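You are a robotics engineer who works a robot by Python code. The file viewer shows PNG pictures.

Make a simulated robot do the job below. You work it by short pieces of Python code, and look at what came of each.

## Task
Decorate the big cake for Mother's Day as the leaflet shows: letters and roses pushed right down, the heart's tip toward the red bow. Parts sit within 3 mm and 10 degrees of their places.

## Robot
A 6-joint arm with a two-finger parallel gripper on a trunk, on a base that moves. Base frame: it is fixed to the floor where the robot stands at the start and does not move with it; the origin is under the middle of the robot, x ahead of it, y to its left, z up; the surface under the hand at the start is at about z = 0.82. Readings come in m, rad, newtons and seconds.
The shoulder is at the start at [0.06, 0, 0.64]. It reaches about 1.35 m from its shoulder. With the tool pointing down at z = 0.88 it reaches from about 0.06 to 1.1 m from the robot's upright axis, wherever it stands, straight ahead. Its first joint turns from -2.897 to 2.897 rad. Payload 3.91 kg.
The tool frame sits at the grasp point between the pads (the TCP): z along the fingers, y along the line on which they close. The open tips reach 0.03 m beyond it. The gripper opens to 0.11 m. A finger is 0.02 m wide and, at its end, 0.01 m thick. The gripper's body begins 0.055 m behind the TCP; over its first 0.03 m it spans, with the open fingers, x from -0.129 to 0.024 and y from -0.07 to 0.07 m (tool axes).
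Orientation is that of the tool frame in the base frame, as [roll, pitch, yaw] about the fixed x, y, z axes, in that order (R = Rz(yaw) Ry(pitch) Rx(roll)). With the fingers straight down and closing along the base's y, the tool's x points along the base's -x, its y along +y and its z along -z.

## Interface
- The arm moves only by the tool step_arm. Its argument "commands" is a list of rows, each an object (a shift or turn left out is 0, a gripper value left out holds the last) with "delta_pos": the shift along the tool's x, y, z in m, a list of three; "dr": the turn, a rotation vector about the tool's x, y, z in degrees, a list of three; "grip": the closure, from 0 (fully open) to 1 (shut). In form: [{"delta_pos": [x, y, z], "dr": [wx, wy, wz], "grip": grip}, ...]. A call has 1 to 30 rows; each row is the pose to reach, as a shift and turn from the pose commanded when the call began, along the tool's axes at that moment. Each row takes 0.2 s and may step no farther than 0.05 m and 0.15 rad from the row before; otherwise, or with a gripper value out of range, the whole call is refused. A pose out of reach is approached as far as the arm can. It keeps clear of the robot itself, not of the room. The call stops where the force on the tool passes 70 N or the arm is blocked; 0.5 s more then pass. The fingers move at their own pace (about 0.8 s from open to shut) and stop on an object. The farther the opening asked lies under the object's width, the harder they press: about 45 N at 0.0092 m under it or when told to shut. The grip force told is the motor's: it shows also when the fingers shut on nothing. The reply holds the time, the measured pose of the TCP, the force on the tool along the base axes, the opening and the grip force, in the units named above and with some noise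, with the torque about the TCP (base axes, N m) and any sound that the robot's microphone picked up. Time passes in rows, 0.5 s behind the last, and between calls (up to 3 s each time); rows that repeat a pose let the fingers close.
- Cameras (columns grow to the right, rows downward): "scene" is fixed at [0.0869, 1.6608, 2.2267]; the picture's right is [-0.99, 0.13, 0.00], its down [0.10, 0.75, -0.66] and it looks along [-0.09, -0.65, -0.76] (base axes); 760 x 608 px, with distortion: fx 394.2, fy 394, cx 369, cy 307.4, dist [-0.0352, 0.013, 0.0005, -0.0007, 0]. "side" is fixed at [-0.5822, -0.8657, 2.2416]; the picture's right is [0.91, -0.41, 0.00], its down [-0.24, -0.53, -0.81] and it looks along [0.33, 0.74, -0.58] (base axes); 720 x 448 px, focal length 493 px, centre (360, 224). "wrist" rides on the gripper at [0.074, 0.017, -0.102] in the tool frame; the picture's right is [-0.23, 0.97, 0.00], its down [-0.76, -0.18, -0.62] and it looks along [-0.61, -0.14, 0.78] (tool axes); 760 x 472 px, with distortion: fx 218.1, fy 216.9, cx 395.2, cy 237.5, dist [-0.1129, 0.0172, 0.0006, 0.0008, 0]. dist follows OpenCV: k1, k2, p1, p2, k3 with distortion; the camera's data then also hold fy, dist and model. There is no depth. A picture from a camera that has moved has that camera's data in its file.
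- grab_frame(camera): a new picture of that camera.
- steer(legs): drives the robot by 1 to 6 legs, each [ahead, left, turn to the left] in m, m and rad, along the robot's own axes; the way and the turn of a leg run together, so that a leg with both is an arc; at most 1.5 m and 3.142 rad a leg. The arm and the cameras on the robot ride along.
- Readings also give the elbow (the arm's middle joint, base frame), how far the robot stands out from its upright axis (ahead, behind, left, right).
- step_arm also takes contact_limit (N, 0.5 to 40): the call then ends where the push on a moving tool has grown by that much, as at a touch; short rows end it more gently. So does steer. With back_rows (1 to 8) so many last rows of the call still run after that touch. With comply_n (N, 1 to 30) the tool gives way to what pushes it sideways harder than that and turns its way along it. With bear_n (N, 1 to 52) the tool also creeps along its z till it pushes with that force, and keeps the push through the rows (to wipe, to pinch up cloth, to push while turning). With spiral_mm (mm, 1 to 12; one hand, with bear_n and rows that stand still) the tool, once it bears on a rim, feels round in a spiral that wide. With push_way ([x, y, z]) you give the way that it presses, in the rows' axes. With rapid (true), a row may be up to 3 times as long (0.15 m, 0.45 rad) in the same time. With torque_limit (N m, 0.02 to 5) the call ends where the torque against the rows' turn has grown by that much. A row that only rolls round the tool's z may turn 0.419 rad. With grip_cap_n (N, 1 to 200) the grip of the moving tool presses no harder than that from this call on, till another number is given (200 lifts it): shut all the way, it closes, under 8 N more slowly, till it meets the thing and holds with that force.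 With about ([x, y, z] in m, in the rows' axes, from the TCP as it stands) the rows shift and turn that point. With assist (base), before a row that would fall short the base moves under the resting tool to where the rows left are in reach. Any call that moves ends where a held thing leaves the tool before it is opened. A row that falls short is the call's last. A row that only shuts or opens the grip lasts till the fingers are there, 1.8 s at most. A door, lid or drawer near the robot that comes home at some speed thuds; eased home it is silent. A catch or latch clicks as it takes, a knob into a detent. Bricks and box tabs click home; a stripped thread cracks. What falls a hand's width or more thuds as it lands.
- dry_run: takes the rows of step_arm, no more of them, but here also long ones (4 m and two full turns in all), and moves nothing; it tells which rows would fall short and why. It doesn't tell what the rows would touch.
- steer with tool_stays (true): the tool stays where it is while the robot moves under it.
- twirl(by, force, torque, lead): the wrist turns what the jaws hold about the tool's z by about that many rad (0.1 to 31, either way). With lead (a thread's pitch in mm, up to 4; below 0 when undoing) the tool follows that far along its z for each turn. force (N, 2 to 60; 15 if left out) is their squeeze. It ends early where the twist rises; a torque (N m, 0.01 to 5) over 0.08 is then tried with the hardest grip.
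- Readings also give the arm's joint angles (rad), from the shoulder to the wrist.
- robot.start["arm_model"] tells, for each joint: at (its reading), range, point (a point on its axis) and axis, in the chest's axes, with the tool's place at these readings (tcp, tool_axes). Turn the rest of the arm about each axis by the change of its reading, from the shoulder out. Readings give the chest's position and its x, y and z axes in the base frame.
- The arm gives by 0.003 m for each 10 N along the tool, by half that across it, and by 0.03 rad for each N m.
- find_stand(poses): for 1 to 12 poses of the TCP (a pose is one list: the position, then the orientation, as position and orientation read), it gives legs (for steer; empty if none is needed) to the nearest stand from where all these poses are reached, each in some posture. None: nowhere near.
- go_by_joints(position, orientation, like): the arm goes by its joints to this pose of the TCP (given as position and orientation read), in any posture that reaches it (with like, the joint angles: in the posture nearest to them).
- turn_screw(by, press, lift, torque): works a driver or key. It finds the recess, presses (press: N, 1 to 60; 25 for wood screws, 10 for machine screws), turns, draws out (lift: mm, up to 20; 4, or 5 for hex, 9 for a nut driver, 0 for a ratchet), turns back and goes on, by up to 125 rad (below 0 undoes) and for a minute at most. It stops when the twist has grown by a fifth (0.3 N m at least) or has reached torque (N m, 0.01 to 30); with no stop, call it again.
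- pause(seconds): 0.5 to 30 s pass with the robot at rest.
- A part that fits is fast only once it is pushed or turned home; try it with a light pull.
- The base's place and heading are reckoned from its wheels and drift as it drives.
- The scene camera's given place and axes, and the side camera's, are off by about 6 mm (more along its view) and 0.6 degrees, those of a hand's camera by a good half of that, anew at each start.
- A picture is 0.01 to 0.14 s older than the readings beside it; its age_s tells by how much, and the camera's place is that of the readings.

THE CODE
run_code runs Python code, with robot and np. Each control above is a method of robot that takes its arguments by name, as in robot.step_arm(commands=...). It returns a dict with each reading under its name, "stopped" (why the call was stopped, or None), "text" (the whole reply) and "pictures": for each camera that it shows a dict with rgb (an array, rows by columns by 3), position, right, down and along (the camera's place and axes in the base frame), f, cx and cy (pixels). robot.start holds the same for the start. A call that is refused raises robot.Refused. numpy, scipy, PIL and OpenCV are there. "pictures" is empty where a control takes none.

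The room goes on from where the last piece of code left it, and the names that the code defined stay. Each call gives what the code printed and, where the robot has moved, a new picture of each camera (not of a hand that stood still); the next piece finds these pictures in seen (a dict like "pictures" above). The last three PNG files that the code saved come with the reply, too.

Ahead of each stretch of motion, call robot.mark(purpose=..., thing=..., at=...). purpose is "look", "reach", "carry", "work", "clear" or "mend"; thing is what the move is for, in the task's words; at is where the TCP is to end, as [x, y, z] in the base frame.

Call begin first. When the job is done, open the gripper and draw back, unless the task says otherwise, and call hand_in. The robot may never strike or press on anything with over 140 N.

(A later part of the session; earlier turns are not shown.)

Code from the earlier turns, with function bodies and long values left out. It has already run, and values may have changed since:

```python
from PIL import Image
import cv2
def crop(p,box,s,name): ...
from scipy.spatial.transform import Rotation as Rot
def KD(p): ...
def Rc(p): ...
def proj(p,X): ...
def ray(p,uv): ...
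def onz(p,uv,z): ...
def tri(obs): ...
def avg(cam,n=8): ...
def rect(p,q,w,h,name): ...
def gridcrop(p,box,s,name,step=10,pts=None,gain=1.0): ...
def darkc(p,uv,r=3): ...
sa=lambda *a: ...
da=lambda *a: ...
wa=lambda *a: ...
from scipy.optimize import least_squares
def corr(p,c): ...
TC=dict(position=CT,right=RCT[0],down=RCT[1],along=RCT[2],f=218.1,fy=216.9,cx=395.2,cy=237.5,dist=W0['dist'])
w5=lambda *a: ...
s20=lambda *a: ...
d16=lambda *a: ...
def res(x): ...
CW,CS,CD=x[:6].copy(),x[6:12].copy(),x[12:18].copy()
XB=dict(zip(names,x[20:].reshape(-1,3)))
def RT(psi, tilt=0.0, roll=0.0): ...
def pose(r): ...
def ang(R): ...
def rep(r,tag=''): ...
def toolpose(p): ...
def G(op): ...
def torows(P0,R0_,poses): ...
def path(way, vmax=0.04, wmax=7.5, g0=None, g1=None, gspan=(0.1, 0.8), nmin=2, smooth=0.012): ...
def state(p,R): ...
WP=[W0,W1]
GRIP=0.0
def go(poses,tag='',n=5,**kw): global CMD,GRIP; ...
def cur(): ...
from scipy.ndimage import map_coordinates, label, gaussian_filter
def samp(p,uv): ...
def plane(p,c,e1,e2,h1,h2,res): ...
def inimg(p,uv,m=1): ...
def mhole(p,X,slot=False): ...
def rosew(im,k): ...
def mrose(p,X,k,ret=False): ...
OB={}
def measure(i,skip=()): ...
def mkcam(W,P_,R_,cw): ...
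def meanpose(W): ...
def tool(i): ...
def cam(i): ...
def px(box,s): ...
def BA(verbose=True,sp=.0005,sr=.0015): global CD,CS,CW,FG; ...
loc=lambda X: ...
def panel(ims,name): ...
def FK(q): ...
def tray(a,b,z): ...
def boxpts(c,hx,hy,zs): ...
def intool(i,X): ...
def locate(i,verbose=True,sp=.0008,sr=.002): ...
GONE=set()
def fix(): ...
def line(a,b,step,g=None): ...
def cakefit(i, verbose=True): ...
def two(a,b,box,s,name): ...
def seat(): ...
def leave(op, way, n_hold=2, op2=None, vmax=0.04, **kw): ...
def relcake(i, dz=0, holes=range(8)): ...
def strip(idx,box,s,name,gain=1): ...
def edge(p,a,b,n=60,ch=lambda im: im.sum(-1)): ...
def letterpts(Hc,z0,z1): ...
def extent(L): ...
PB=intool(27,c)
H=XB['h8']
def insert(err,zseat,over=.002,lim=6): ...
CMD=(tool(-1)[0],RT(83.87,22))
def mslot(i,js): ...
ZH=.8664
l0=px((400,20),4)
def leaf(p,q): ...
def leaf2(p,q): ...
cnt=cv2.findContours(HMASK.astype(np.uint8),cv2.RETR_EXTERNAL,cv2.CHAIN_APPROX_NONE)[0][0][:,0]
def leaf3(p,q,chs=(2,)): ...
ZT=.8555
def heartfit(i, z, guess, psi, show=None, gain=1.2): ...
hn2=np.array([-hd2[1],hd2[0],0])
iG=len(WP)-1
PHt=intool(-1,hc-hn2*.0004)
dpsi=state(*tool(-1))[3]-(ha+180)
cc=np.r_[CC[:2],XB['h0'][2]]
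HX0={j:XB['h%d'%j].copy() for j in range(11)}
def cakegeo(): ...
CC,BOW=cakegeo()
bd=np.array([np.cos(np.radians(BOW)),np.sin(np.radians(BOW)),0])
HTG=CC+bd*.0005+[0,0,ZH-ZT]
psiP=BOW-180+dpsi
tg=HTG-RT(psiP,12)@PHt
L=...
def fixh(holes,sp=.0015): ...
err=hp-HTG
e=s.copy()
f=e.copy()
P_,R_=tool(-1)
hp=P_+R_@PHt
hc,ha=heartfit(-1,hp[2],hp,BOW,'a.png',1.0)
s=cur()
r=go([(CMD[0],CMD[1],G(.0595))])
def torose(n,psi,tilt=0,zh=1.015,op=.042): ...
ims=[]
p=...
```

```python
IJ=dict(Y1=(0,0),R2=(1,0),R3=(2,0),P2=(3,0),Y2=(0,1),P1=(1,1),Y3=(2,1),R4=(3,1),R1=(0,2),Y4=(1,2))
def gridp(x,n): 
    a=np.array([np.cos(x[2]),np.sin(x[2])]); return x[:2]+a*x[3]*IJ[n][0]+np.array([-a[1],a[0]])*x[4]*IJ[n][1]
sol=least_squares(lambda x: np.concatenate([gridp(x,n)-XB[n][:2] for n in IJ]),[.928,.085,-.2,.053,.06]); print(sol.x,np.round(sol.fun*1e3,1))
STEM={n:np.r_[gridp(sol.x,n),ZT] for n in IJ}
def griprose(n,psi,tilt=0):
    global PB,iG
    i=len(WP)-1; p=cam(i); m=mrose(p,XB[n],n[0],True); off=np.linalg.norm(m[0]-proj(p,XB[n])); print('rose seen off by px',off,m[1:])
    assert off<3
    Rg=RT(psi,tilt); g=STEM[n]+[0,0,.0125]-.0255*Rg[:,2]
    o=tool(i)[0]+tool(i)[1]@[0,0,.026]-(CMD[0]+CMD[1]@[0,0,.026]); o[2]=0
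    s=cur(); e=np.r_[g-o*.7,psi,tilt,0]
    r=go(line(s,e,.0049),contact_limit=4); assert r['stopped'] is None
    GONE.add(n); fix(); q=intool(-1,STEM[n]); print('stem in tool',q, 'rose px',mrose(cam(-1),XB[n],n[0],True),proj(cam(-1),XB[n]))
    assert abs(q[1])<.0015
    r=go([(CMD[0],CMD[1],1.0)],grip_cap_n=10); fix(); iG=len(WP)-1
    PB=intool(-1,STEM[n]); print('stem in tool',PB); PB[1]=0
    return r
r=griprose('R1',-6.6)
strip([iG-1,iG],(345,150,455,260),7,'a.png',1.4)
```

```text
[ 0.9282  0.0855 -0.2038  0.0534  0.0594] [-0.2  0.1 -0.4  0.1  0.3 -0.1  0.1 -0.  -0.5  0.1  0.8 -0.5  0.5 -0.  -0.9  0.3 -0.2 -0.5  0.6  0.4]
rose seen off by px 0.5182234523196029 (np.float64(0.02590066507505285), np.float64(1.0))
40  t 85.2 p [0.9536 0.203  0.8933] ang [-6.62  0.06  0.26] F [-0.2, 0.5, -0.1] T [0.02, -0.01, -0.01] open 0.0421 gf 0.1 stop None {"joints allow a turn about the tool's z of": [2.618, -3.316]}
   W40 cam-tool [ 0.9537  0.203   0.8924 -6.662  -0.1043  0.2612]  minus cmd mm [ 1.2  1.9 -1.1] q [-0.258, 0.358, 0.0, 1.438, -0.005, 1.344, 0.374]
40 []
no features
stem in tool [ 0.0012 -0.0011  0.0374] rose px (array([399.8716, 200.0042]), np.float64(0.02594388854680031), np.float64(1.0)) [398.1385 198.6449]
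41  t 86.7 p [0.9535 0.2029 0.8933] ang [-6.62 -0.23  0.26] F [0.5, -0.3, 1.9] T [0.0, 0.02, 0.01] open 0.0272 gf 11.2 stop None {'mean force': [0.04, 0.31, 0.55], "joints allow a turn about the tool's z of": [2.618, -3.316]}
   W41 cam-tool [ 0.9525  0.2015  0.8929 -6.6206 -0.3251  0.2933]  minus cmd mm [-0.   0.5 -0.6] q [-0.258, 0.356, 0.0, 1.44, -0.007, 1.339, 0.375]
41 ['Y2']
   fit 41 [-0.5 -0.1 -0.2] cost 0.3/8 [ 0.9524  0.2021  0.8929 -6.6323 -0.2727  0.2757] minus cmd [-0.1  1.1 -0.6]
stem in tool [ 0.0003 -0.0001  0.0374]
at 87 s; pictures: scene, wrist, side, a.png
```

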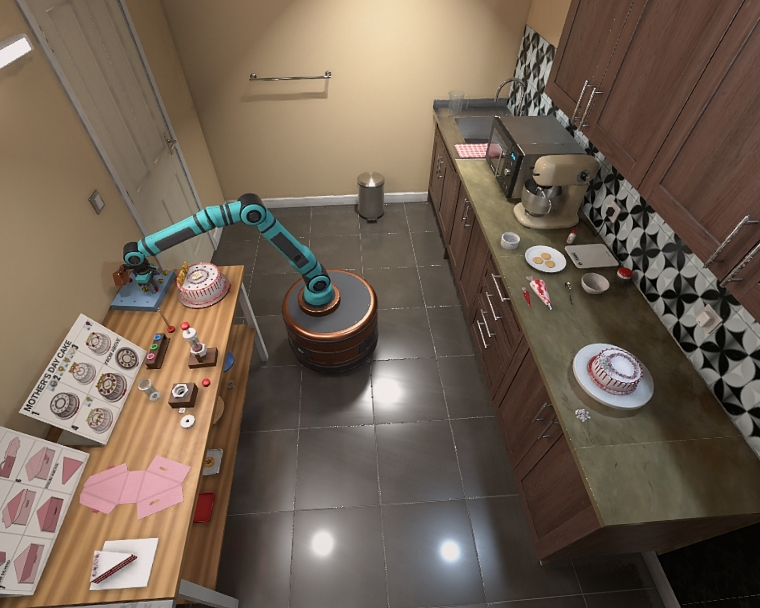

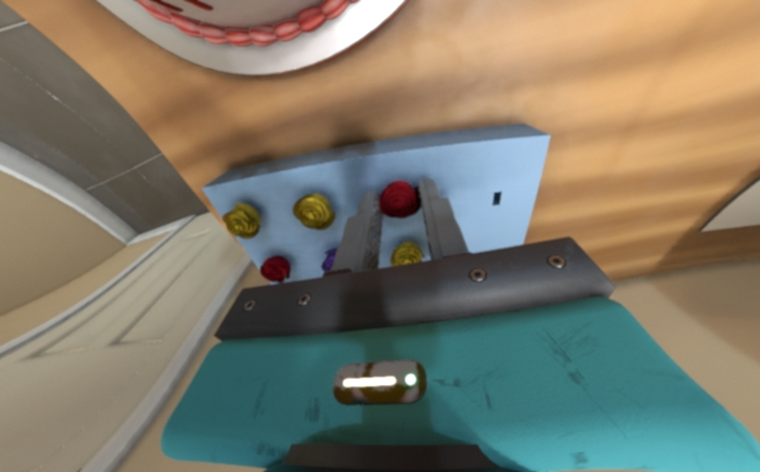

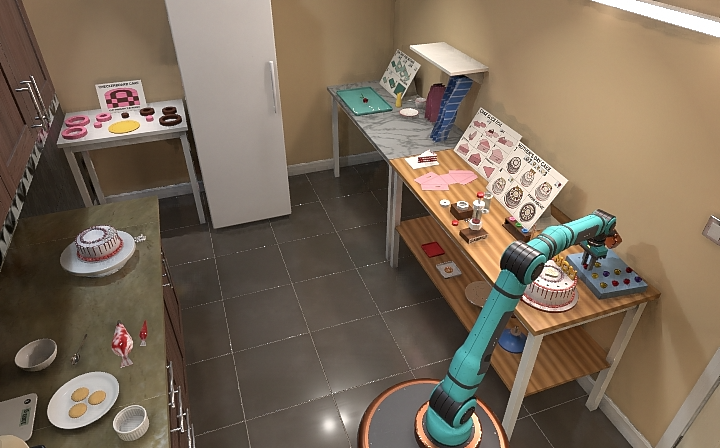

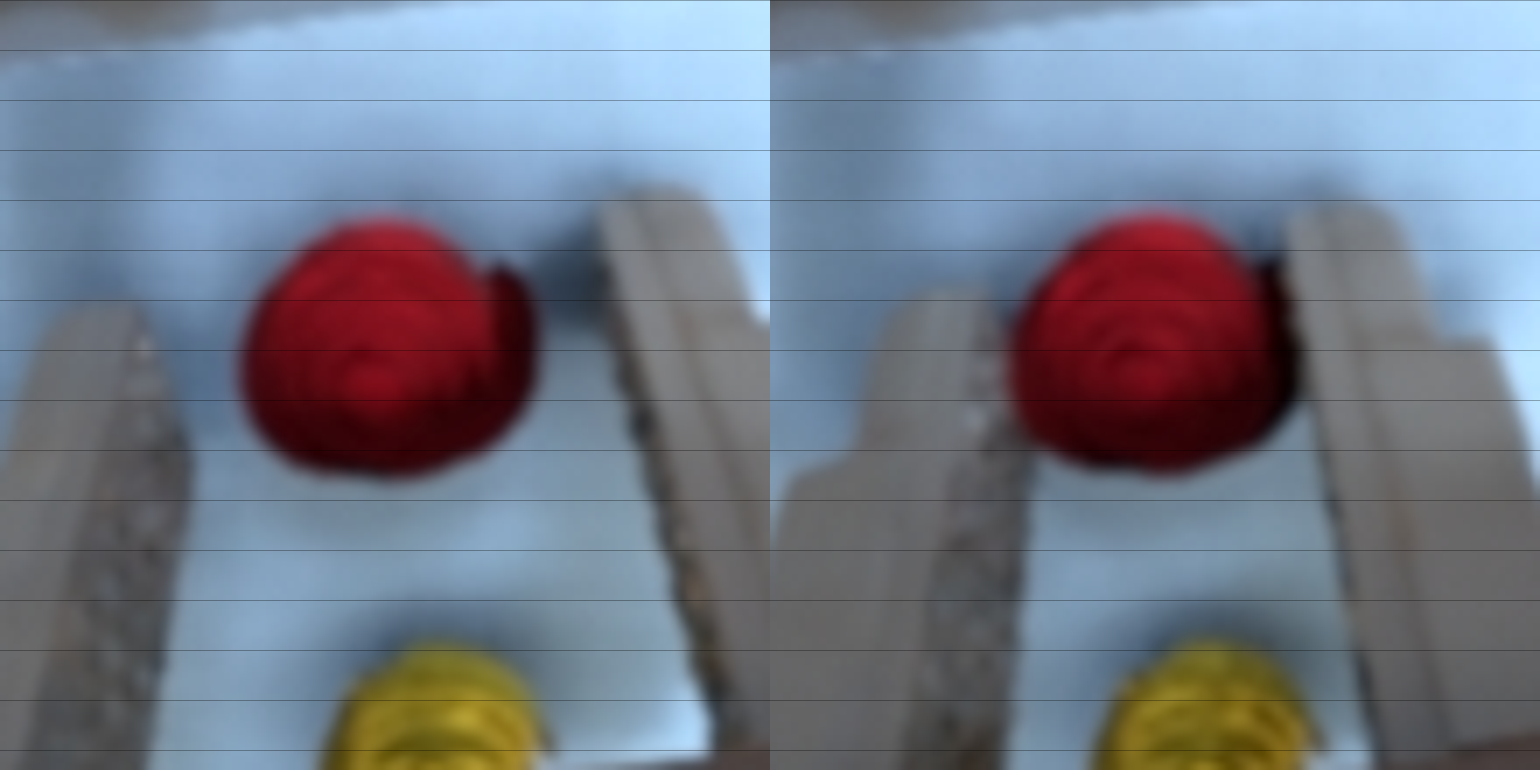

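```python
def carryrose(n,j,psi,tilt=0,zh=1.037):
    global H,tg,HJ
    H=XB['h%d'%j]; HJ=j; Rp=RT(psi,tilt); tg=H-Rp@PB; s=cur()
    robot.mark(purpose='carry',thing={'R':'red rose','Y':'yellow rose'}[n[0]],at=tg.tolist())
    f=(s[0]-.86)/(s[0]-tg[0]); mid=s[:2]+(tg[:2]-s[:2])*f
    L=path([s,s+[0,0,.06,0,0,0],[*mid,zh,s[3]+(psi-s[3])*f,tilt,0],[*tg[:2],zh,psi,tilt,0],[*tg[:2],tg[2]+.037,psi,tilt,0]],vmax=.03,smooth=.009)
    print(len(L),[np.round(l[0]-s[:3],4) for l in L[:3]],'over letters',[np.round(l[0],3) for l in L if .77<l[0][0]<.84]); extent(L)
    r=go(L+[L[-1]]); GONE.add('h%d'%j)
    i=len(WP)-1; measure(i,GONE); locate(i); p=cam(i)
    print('   res',{n_:np.round(proj(p,XB[n_])-v[0],1).tolist() for (a,n_),v in OB.items() if a==i})
    print('base of rose minus hole',tool(-1)[0]+tool(-1)[1]@PB-H)
    strip([iG,i],(345,140,455,250),7,'a.png',1.2)
    Dn=avg('side',4); Sn=avg('scene',4); ims=[]
    for q,cc_ in((Dn,CD),(Sn,CS)):
        u,v=proj(corr(q,cc_),H+[0,0,.02]).astype(int)
        ims.append(np.array(Image.fromarray(q['rgb'].astype(np.uint8)).crop((u-20,v-20,u+20,v+20)).resize((640,640),Image.BICUBIC)))
    panel([np.concatenate(ims,1)],'b.png')
carryrose('R1',0,-6.6)
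```

```text
14 [array([ 0.    , -0.    ,  0.0092]), array([-0.    ,  0.    ,  0.0298]), array([-0.0021,  0.0006,  0.0575])] over letters [array([0.819, 0.24 , 1.037]), array([0.791, 0.249, 1.037])]
wall gap 0.095 wrist gap 0.161 box low z 0.958 near letters None
42  t 89.9 p [0.7664 0.2563 0.9832] ang [-6.57  0.06  0.09] F [0.5, 0.2, 0.4] T [-0.01, 0.0, 0.02] open 0.0272 gf 10.5 stop None {"joints allow a turn about the tool's z of": [2.443, -3.491]}
   W42 cam-tool [ 0.7655  0.2571  0.985  -6.6119  0.0758 -0.0124]  minus cmd mm [-0.9  1.3 -0.3] q [-0.415, 0.07, 0.0, 1.651, 0.0, 1.419, 0.531]
42 ['h1', 'h2', 'h3', 'h4', 'h5', 'h6', 'h7']
   fit 42 [-2.2  0.5  0.4] cost 4.8/20 [ 0.7638  0.2572  0.9845 -6.7244  0.1294 -0.0151] minus cmd [-2.6  1.4 -0.8]
   res {'h1': [0.0, 0.1], 'h2': [0.0, 0.0], 'h3': [-0.1, -0.0], 'h4': [-0.0, 0.0], 'h5': [0.0, -0.1], 'h6': [-0.0, -0.1], 'h7': [0.1, 0.1]}
base of rose minus hole [-0.0027  0.0014  0.0362]
at 90 s; pictures: scene, wrist, side, a.png, b.png
```

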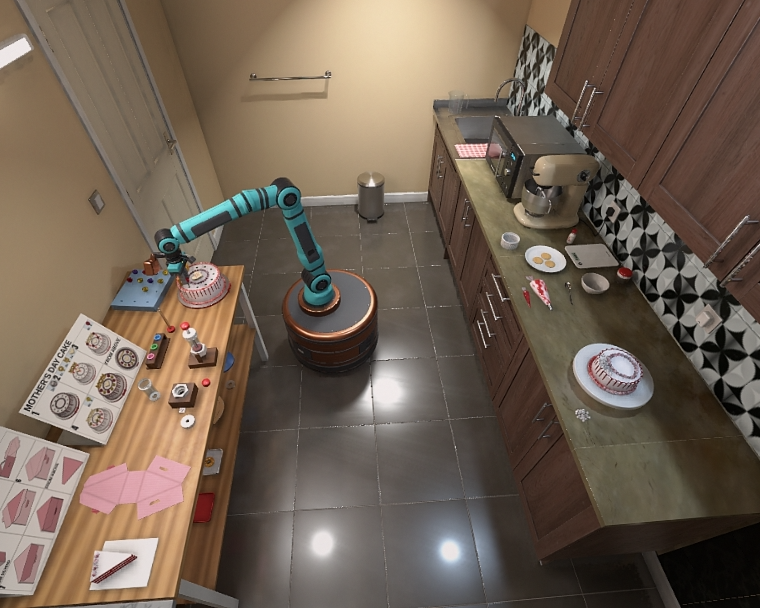

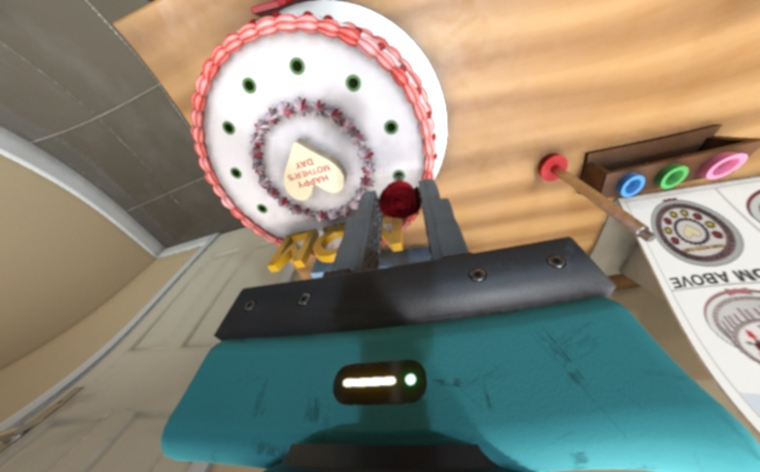

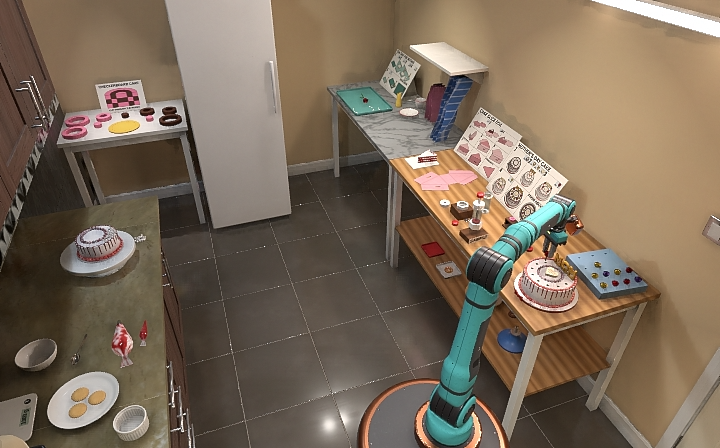

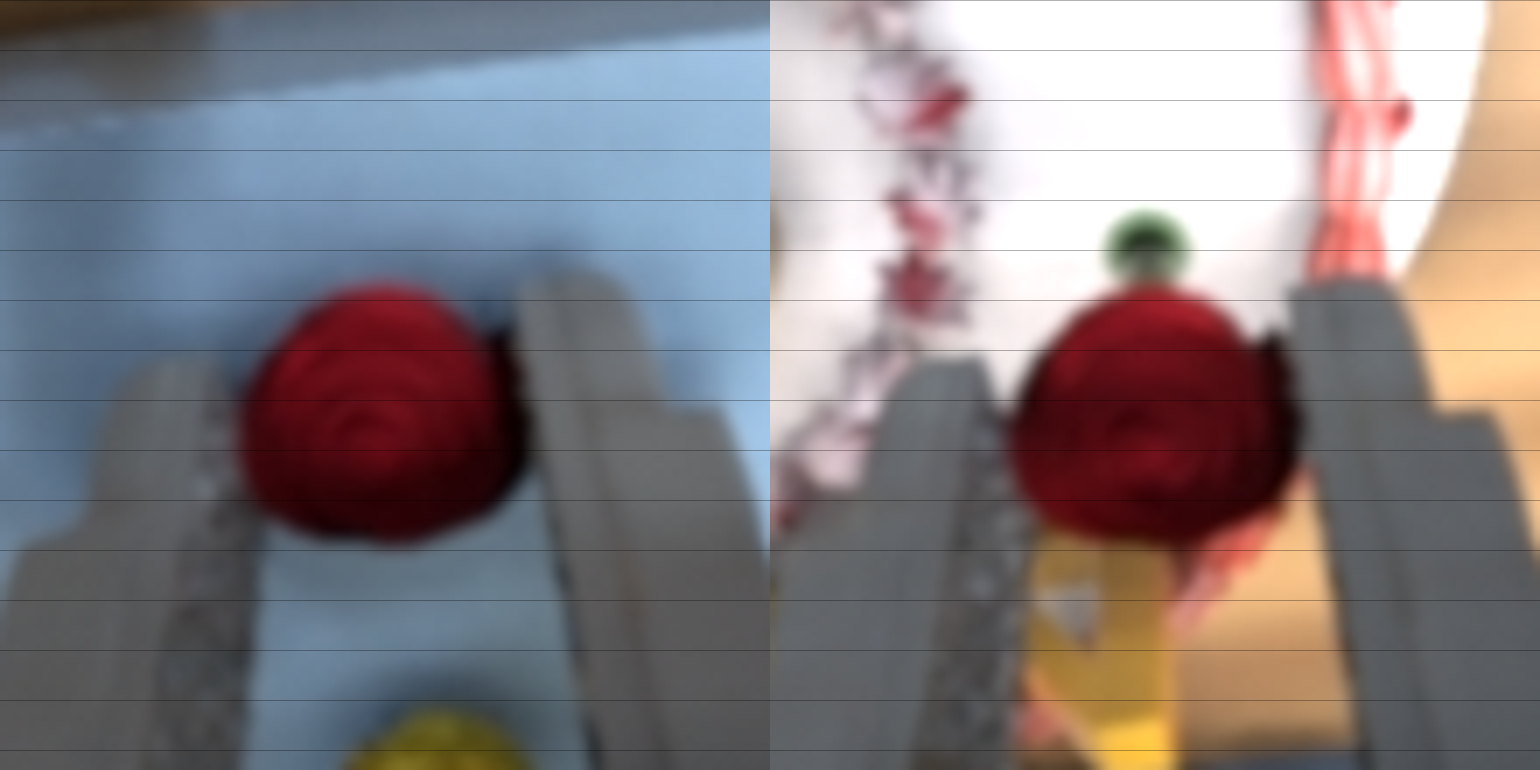

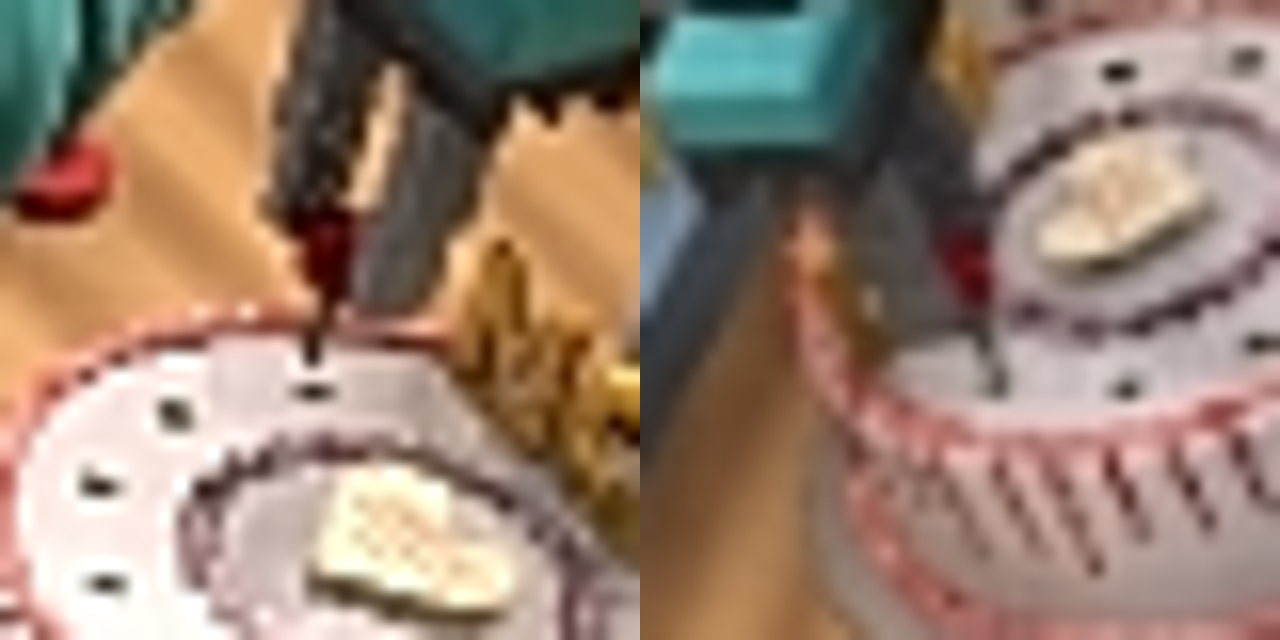

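```python
t=corr(TC,CW); i=len(WP)-1
pts=[proj(t,PB+[.002*np.cos(a),.002*np.sin(a),.026]) for a in np.linspace(0,6.28,12)]+[proj(cam(i),H+[.0047*np.cos(a),.0047*np.sin(a),0]) for a in np.linspace(0,6.28,16)]
gridcrop(WP[i],(383,162,415,194),24,'a.png',5,pts=np.array(pts),gain=1.2)
gridcrop(WP[i],(640,185,760,285),9,'b.png',10)
hc,ha=heartfit(-1,HTG[2],HTG,BOW); print(hc-CC)
```

```text
heart centre [0.7325 0.1904] tip heading 173.2 match 0.92
[-0.0011 -0.0008  0.0109]
at 90 s; pictures: a.png, b.png
```

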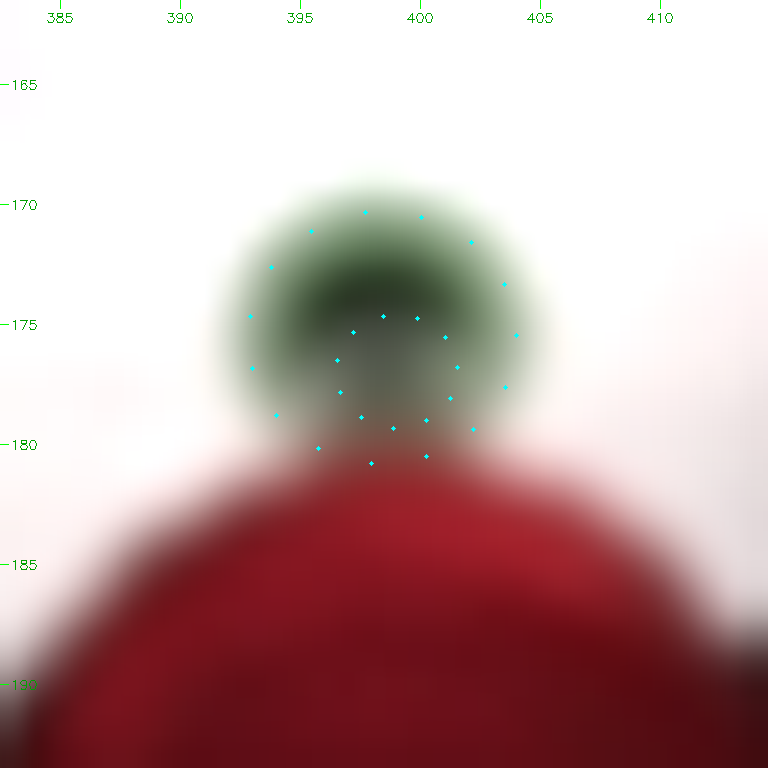

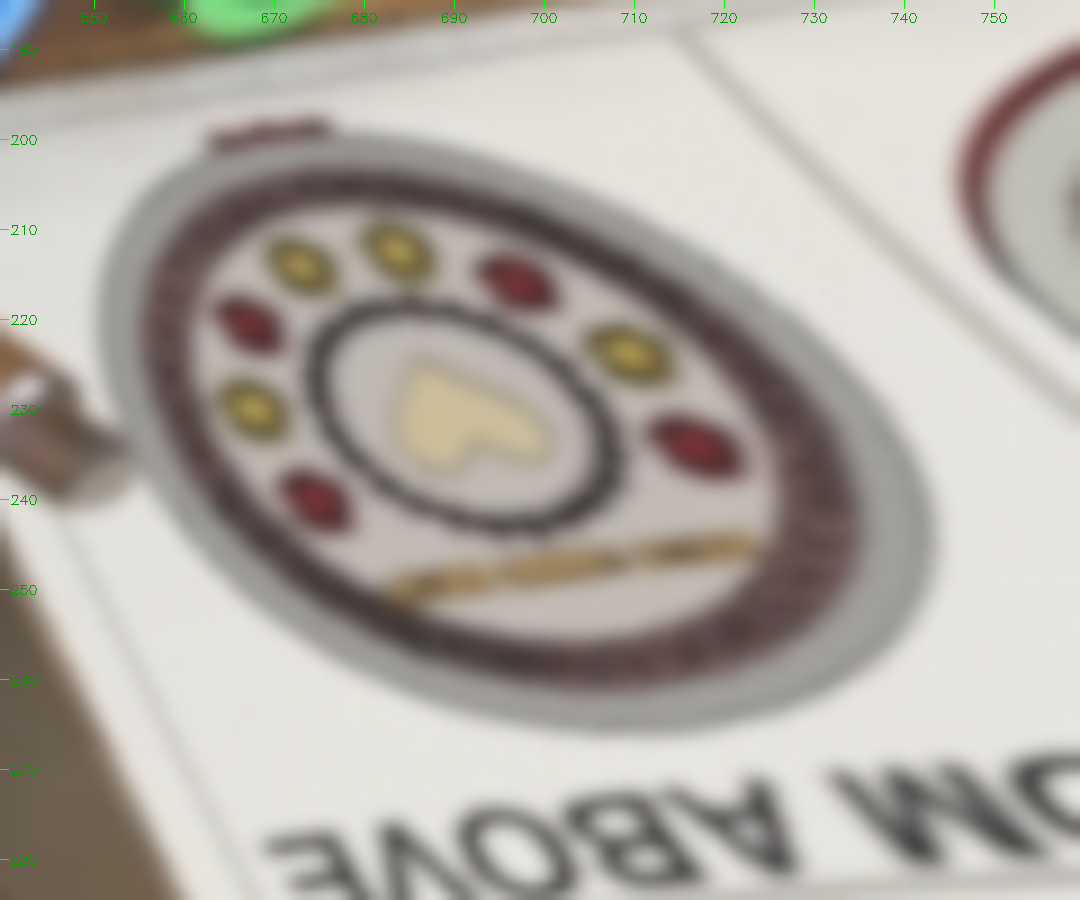

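```python
l42=px((640,185),9); q42=np.array([l42(*q) for q in[(697,447),(630,355),(517,285),(398,252),(301,266),(250,325),(254,410),(316,501)]])
leaf3(WP[42],q42,(0,1,2)); im=leaf2(WP[42],q42)
z=cv2.resize(im[125:376,125:376],None,fx=3,fy=3,interpolation=cv2.INTER_CUBIC)
for u,v in cnt[::25]: cv2.circle(z,(int(376+(u-350)*.6),int(376+(v-353)*.6)),1,(0,0,255),-1)
panel([z],'c.png')
def pushrose(over=.002,extra=(0,0,0)):
    err=tool(-1)[0]+tool(-1)[1]@PB-H+extra
    s=cur(); a=s.copy(); a[:2]-=err[:2]; a[2]-=.003; e=a.copy(); e[2]=tg[2]+.004; f=a.copy(); f[2]=tg[2]-over
    r=go(line(s,a,.0048)+line(a,e,.0048)+line(e,f,.003),contact_limit=5)
    i=len(WP)-1; measure(i,GONE)
    for k in [k for k in OB if k[0]==i and k[1][0]!='h']: OB.pop(k)
    locate(i,sp=.002); print('base of rose minus hole',tool(-1)[0]+tool(-1)[1]@PB-H,' TCP minus seat mm %.1f'%((meanpose(WP[i])[0][2]-tg[2])*1e3))
    strip([iG,i],(345,140,455,250),7,'a.png',1.2); return r
r=pushrose()
```

```text
ch 0 heart box centre [0.4 0.9] +- 0.1 ring [-0.7  0.8  3.6  3.2 -0.4 46.5] rms 2.9 677 [  12. -140. -129.]
ch 1 heart box centre [0.3 0.8] +- 0.2 ring [-0.7  0.8  3.5  3.1 -0.4 46.5] rms 2.8 677 [   4. -134. -126.]
ch 2 heart box centre [-0.   0.6] +- 0.1 ring [-0.7  0.9  3.5  3.1 -0.4 46.5] rms 3.0 677 [ -23. -123. -120.]
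radii [ 46.0695 100.2608]
code43:23: RuntimeWarning: invalid value encountered in divide
  for f in((im[...,1]-im[...,2])/im[...,1],im[...,0]*.5+im[...,1]*.5-im[...,2]):
   [array([nan, nan]), array([nan, nan]), array([nan, nan])]
   [array([ 0.2, -3.1]), array([ 0.6, -2.8]), array([ 0.9, -2.5])]
43  t 92.6 p [0.7694 0.2556 0.9503] ang [-6.57  0.06  0.09] F [0.4, 0.7, 1.0] T [0.02, 0.01, 0.0] open 0.0272 gf 10.4 stop stopped in row 10: the force on the tool changed by as much as was asked; the commanded pose now lies on the row's line, as far along as the tool got {"joints allow a turn about the tool's z of": [2.443, -3.491], 'stopped in row 10': "the force on the tool changed by as much as was asked; the commanded pose now lies on the row's line, as far along as the tool got"}
clock: 92.6
position: [0.7694, 0.2556, 0.9503]
orientation: [-3.14, -0.001, 3.027]
force: [0.4, 0.7, 1.0]
torque: [0.02, 0.01, 0.0]
opening: 0.0272
grip_force: 10.4
joint angles: [-0.41, 0.08, 0.0, 1.702, 0.002, 1.356, 0.525]
elbow: [0.2651, 0.0352, 1.2286]
joints allow a turn about the tool's z of: [2.443, -3.491]
robot x, y, heading: [0.1204, -0.0022, -0.005]
stands out: [0.786, 0.305, 0.317, 0.305]
chest position: [0.1831, 0.0002, 0.6394]
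chest axes: [[1.0, -0.0011, -0.0032], [0.0011, 1.0, -0.001], [0.0032, 0.001, 1.0]]
stopped in row 10: the force on the tool changed by as much as was asked; the commanded pose now lies on the row's line, as far along as the tool got
   W43 cam-tool [ 0.769   0.2544  0.9494 -6.6547  0.0294  0.0363]  minus cmd mm [-0.1  0.1  3. ] q [-0.41, 0.08, 0.0, 1.702, 0.002, 1.356, 0.525]
43 ['h1', 'h3', 'h4', 'h5', 'h6', 'h7']
   fit 43 [-1.8  0.4  0.2] cost 1.5/18 [ 0.7674  0.2554  0.95   -6.6976  0.0957 -0.0198] minus cmd [-1.6  1.   0.7]
base of rose minus hole [ 0.0009 -0.0004  0.0017]  TCP minus seat mm 1.5
at 93 s; pictures: scene, wrist, side, c.png, a.png
```

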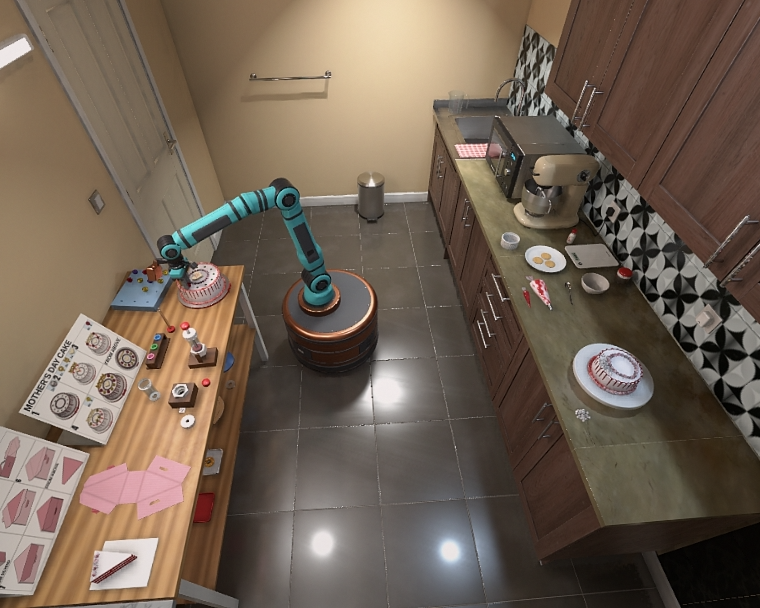

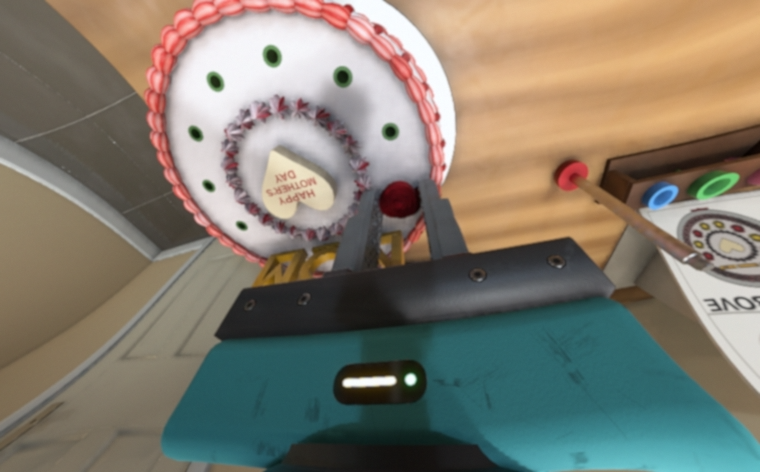

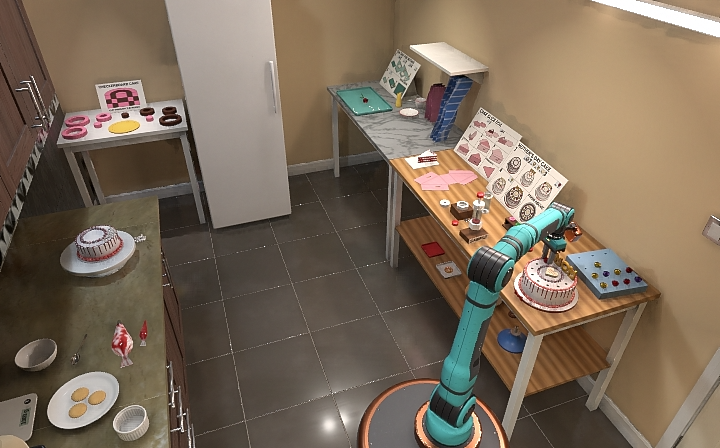

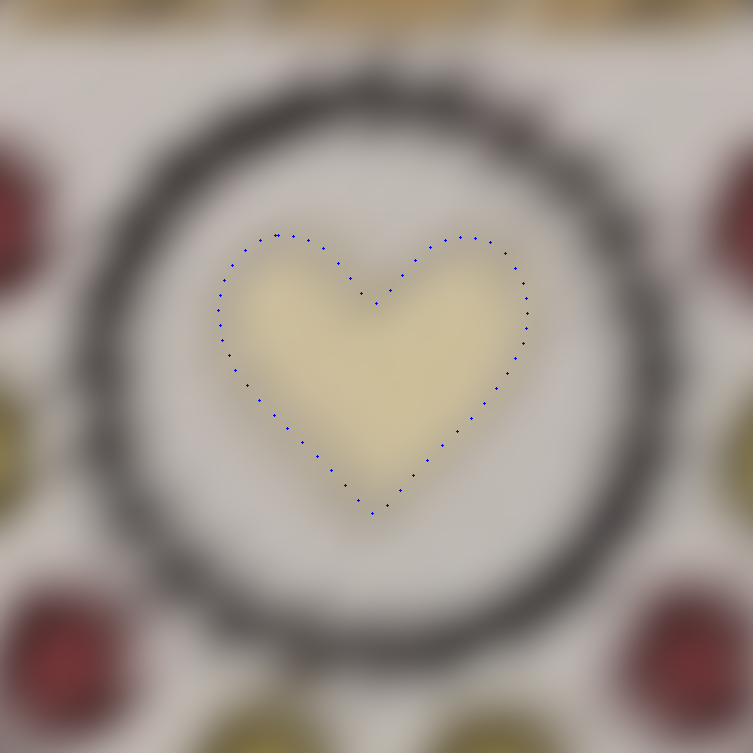

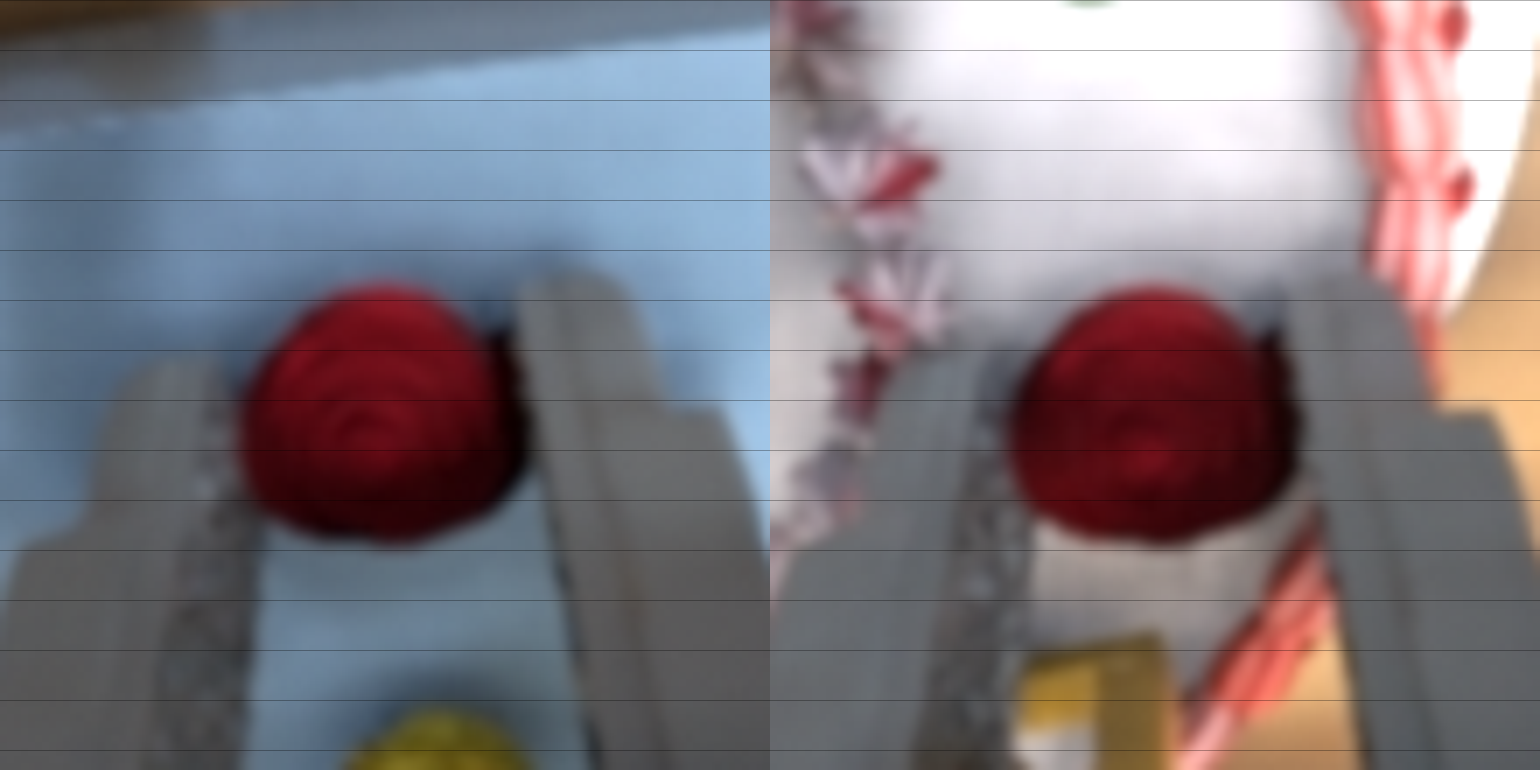

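```python
def roseshift(i0,i1,c=None,rad=14):
    c=proj(corr(TC,CW),PB-tool(i0)[1].T@[0,0,-.011]) if c is None else c
    yy,xx=np.mgrid[-rad:rad+1,-rad:rad+1]*1.0; m=xx**2+yy**2<=rad**2; uv=np.stack([xx[m],yy[m]],-1)+c
    def f(i,d):
        g=np.log(WP[i]['rgb'][...,0]+10); g=gaussian_filter(g,.7)-gaussian_filter(g,2.5)
        v=map_coordinates(g,[uv[:,1]+d[1],uv[:,0]+d[0]],order=3); v=v-v.mean(); return v/np.linalg.norm(v)
    a=f(i0,[0,0]); s_=least_squares(lambda d:f(i1,d)-a,[.01,.01],diff_step=None); return np.round(s_.x,2),round(1-s_.cost,2)
def letgo(psi,tilt=0,op=.0345):
    global CMD
    i0=len(WP)-1
    if WP[i0]['r']['stopped']: CMD=(meanpose(WP[i0])[0],RT(psi,tilt))
    s=cur(); robot.mark(purpose='clear',thing='rose',at=[s[0],s[1],1.01])
    r=go([(CMD[0],CMD[1],G(op))]); i=len(WP)-1; measure(i,GONE)
    for k in [k for k in OB if k[0]==i and k[1][0]!='h']: OB.pop(k)
    locate(i,sp=.002); print('tool moved',np.round((tool(i)[0]-tool(i0)[0])@tool(i)[1]*1e3,2),'rose px shift',roseshift(i0,i))
letgo(-6.6)
print(roseshift(41,42),roseshift(42,43))
print(proj(corr(TC,CW),[0,0,.0275])-proj(corr(TC,CW),[0,0,.026]))
strip([len(WP)-2,len(WP)-1],(345,140,455,250),7,'a.png',1.2)
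```

```text
44  t 93.2 p [0.7701 0.2545 0.9493] ang [-6.57  0.06  0.09] F [-0.3, 0.2, 0.0] T [0.0, -0.04, 0.0] open 0.0343 gf 0.1 stop None {'mean force': [-0.35, -0.17, -0.03], "joints allow a turn about the tool's z of": [2.443, -3.491]}
   W44 cam-tool [ 0.7694  0.2552  0.9498 -6.5668  0.0104  0.0556]  minus cmd mm [ 0.2  0.2 -0. ] q [-0.41, 0.082, 0.0, 1.7, 0.0, 1.358, 0.525]
44 ['h1', 'h3', 'h4', 'h5', 'h6', 'h7']
   fit 44 [-1.5  0.5 -0.1] cost 1.7/18 [ 0.7682  0.2553  0.9494 -6.692   0.097   0.0103] minus cmd [-1.   0.3 -0.4]
tool moved [-0.84  0.05  0.61] rose px shift (array([-0.16, -1.78]), np.float64(0.79))
(array([0.9 , 0.75]), np.float64(0.71)) (array([-0.08,  0.08]), np.float64(0.9))
[-0.0184 -1.0969]
at 93 s; pictures: scene, wrist, side, a.png
```

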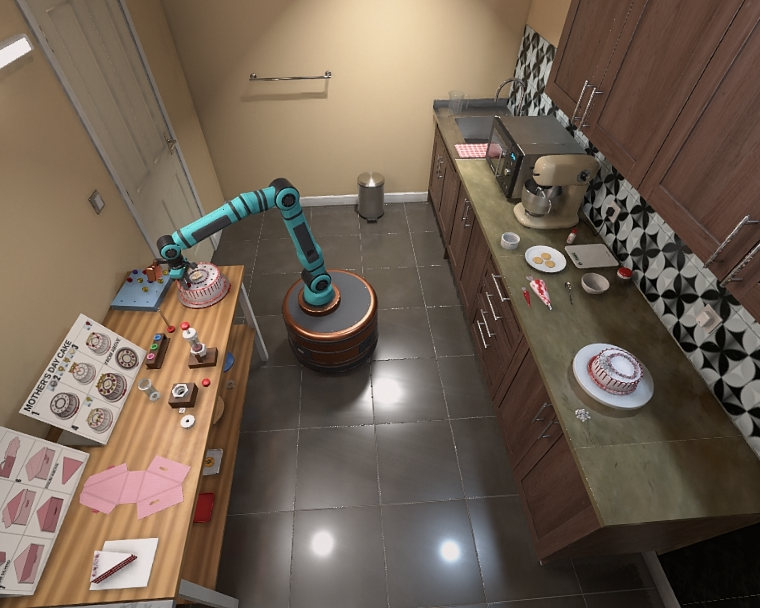

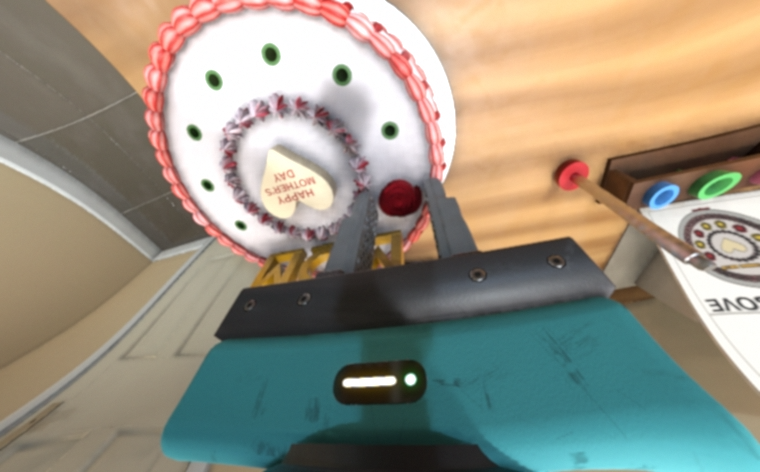

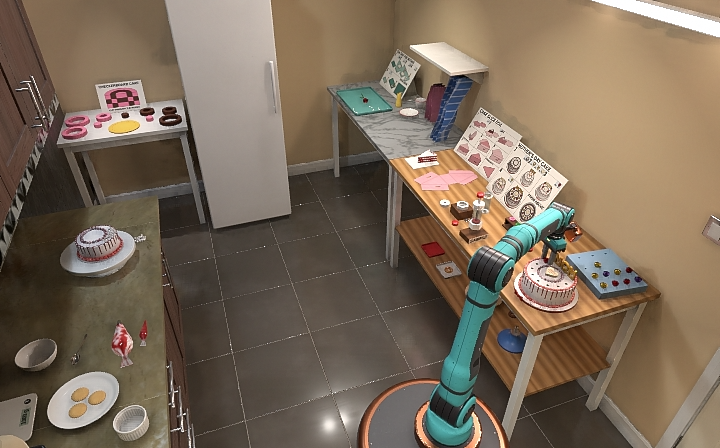

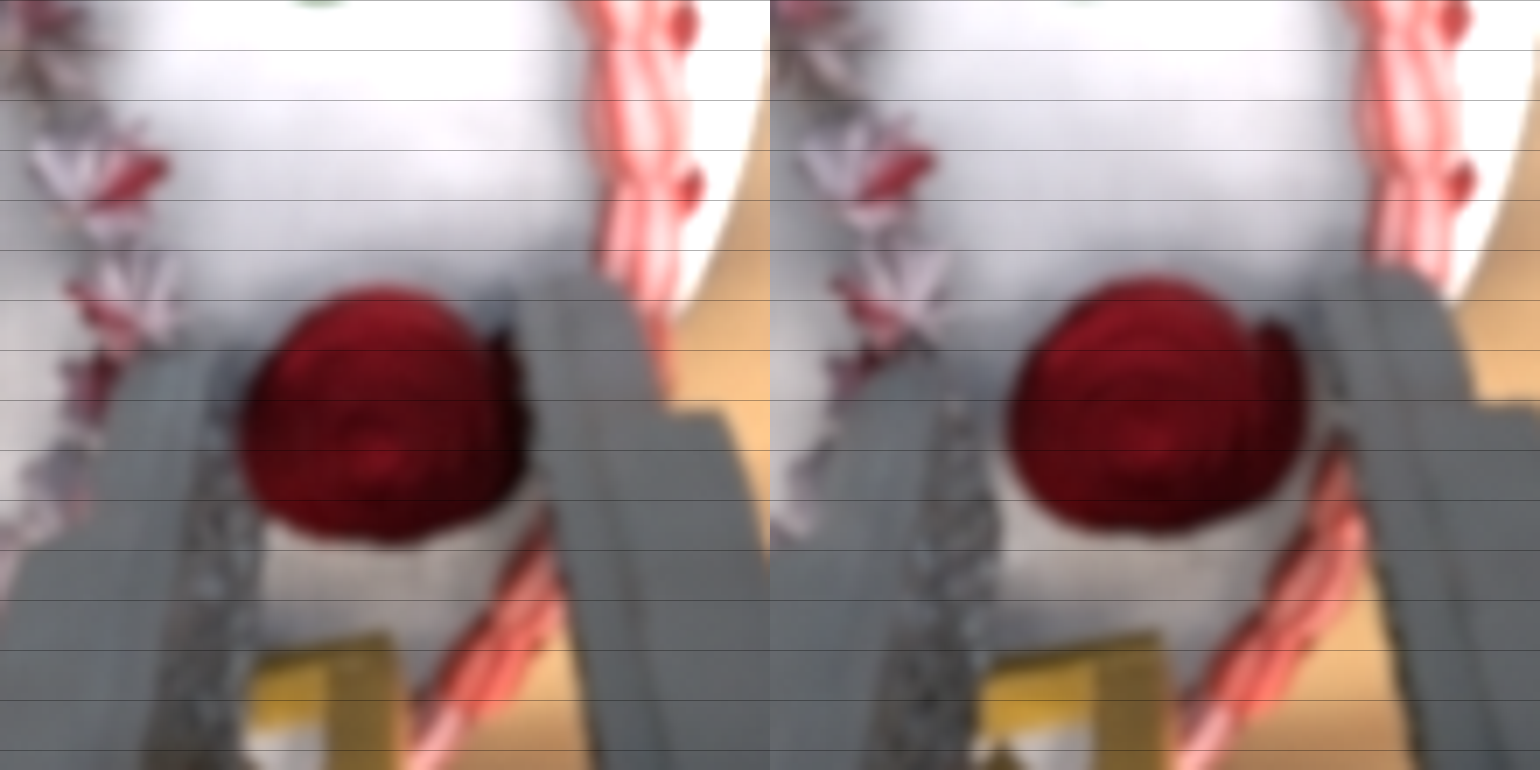

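```python
PLACED={'R1':0}
g=torose('R2',-6.6)
def seenoff(n):
    p=cam(-1); c=XB[n]; d=c-p['position']; d/=np.linalg.norm(d); e1=np.cross(d,[0,1,.01]); e1/=np.linalg.norm(e1); e2=np.cross(d,e1)
    return np.linalg.norm(mrose(p,c,n[0],True)[0]-proj(p,c))
r=griprose('R2',-6.6)
assert .022<r['opening']<.031 and r['grip_force']>5
carryrose('R2',7,-6.6)
def stemview():
    t=corr(TC,CW); i=len(WP)-1; Rv=tool(iG)[1].T
    pts=[proj(t,PB+Rv@[.002*np.cos(a),.002*np.sin(a),-.026]) for a in np.linspace(0,6.28,12)]+[proj(cam(i),H+[.0047*np.cos(a),.0047*np.sin(a),0]) for a in np.linspace(0,6.28,16)]
    gridcrop(WP[i],(381,160,417,196),20,'c.png',5,pts=np.array(pts),gain=1.2); print('shift in hand',roseshift(iG,i))
stemview()
```

```text
14 [array([0.    , 0.    , 0.0105]), array([ 0.   , -0.   ,  0.034]), array([ 0.0039, -0.0033,  0.0615])] over letters [np.float64(0.96), np.float64(0.984), np.float64(1.011), np.float64(1.015), np.float64(1.015)]
wall gap 0.057 wrist gap 0.123 box low z 0.978 near letters None
45  t 97.4 p [0.9809 0.0744 0.9241] ang [-6.62 -0.23 -0.15] F [0.1, 0.2, -0.1] T [-0.05, -0.02, 0.0] open 0.0414 gf 0.0 stop None {"joints allow a turn about the tool's z of": [2.793, -3.142]}
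   W45 cam-tool [ 0.9801  0.0748  0.9235 -6.6651 -0.198  -0.1154]  minus cmd mm [-0.9  0.3  1. ] q [-0.094, 0.356, 0.0, 1.382, 0.0, 1.395, 0.209]
45 ['Y1', 'R2', 'R3', 'Y2', 'P1', 'Y4']
   fit 45 [-1.2  1.  -0.2] cost 4.6/18 [ 0.9793  0.0757  0.9236 -6.668  -0.21   -0.1471] minus cmd [-1.7  1.2  1.1]
rose seen off by px 0.45649621532457924 (np.float64(0.02593603509163421), np.float64(1.0))
46  t 99.1 p [0.9816 0.0737 0.8948] ang [-6.62 -0.23 -0.15] F [0.4, -0.8, 0.0] T [0.01, 0.02, -0.03] open 0.0414 gf 0.0 stop None {"joints allow a turn about the tool's z of": [2.793, -3.142]}
   W46 cam-tool [ 0.9817  0.0743  0.8948 -6.6485 -0.1913 -0.0203]  minus cmd mm [0.  0.5 1.3] q [-0.093, 0.365, 0.0, 1.424, 0.002, 1.344, 0.208]
46 ['Y1', 'Y2', 'P1', 'Y4']
   fit 46 [-0.9  0.6 -0.3] cost 3.0/14 [ 0.9807  0.0746  0.8945 -6.6931 -0.211  -0.0919] minus cmd [-1.   0.8  1. ]
stem in tool [ 0.0003 -0.      0.039 ] rose px (array([399.232 , 198.9913]), np.float64(0.02619784426616133), np.float64(1.0)) [399.3818 198.6389]
47  t 100.6 p [0.9812 0.0735 0.8952] ang [-6.62 -0.11 -0.03] F [0.1, 0.7, 0.7] T [-0.05, -0.01, 0.01] open 0.0277 gf 6.9 stop None {'mean force': [0.0, 0.05, 0.17], "joints allow a turn about the tool's z of": [2.793, -3.142]}
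   W47 cam-tool [ 0.9812  0.0745  0.8955 -6.6461 -0.1227 -0.0399]  minus cmd mm [-0.5  0.7  2. ] q [-0.094, 0.367, 0.0, 1.422, 0.0, 1.347, 0.208]
47 ['Y1', 'Y2', 'P1', 'Y4']
   fit 47 [-0.9  0.4 -0.5] cost 2.8/14 [ 0.9803  0.0744  0.8949 -6.6866 -0.1192 -0.0357] minus cmd [-1.3  0.6  1.4]
stem in tool [-0.0001  0.0002  0.0394]
15 [array([0.    , 0.    , 0.0093]), array([-0.    ,  0.    ,  0.0303]), array([-0.0027,  0.0006,  0.058 ])] over letters [array([0.836, 0.104, 1.037]), array([0.807, 0.109, 1.037]), array([0.779, 0.115, 1.037])]
wall gap 0.057 wrist gap 0.123 box low z 0.958 near letters None
48  t 104.1 p [0.7519 0.1216 0.986 ] ang [-6.62 -0.11 -0.03] F [0.8, -0.1, -0.3] T [-0.02, -0.02, -0.02] open 0.0277 gf 6.0 stop None {"joints allow a turn about the tool's z of": [2.618, -3.316]}
   W48 cam-tool [ 0.7516  0.121   0.9871 -6.6747 -0.2941  0.0997]  minus cmd mm [ 1.4  0.  -0.2] q [-0.213, -0.023, 0.0, 1.751, 0.0, 1.41, 0.328]
48 ['h1', 'h2', 'h5', 'h6']
   fit 48 [-2.7  1.2  0. ] cost 5.9/14 [ 0.7491  0.1226  0.9866 -6.7607 -0.1696 -0.0215] minus cmd [-1.2  1.6 -0.7]
   res {'h1': [0.0, 0.1], 'h2': [-0.0, 0.0], 'h5': [-0.1, -0.0], 'h6': [0.1, -0.1]}
base of rose minus hole [-0.001   0.0016  0.0363]
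shift in hand (array([0.31, 0.28]), np.float64(0.61))
at 104 s; pictures: scene, wrist, side, a.png, b.png, c.png
```

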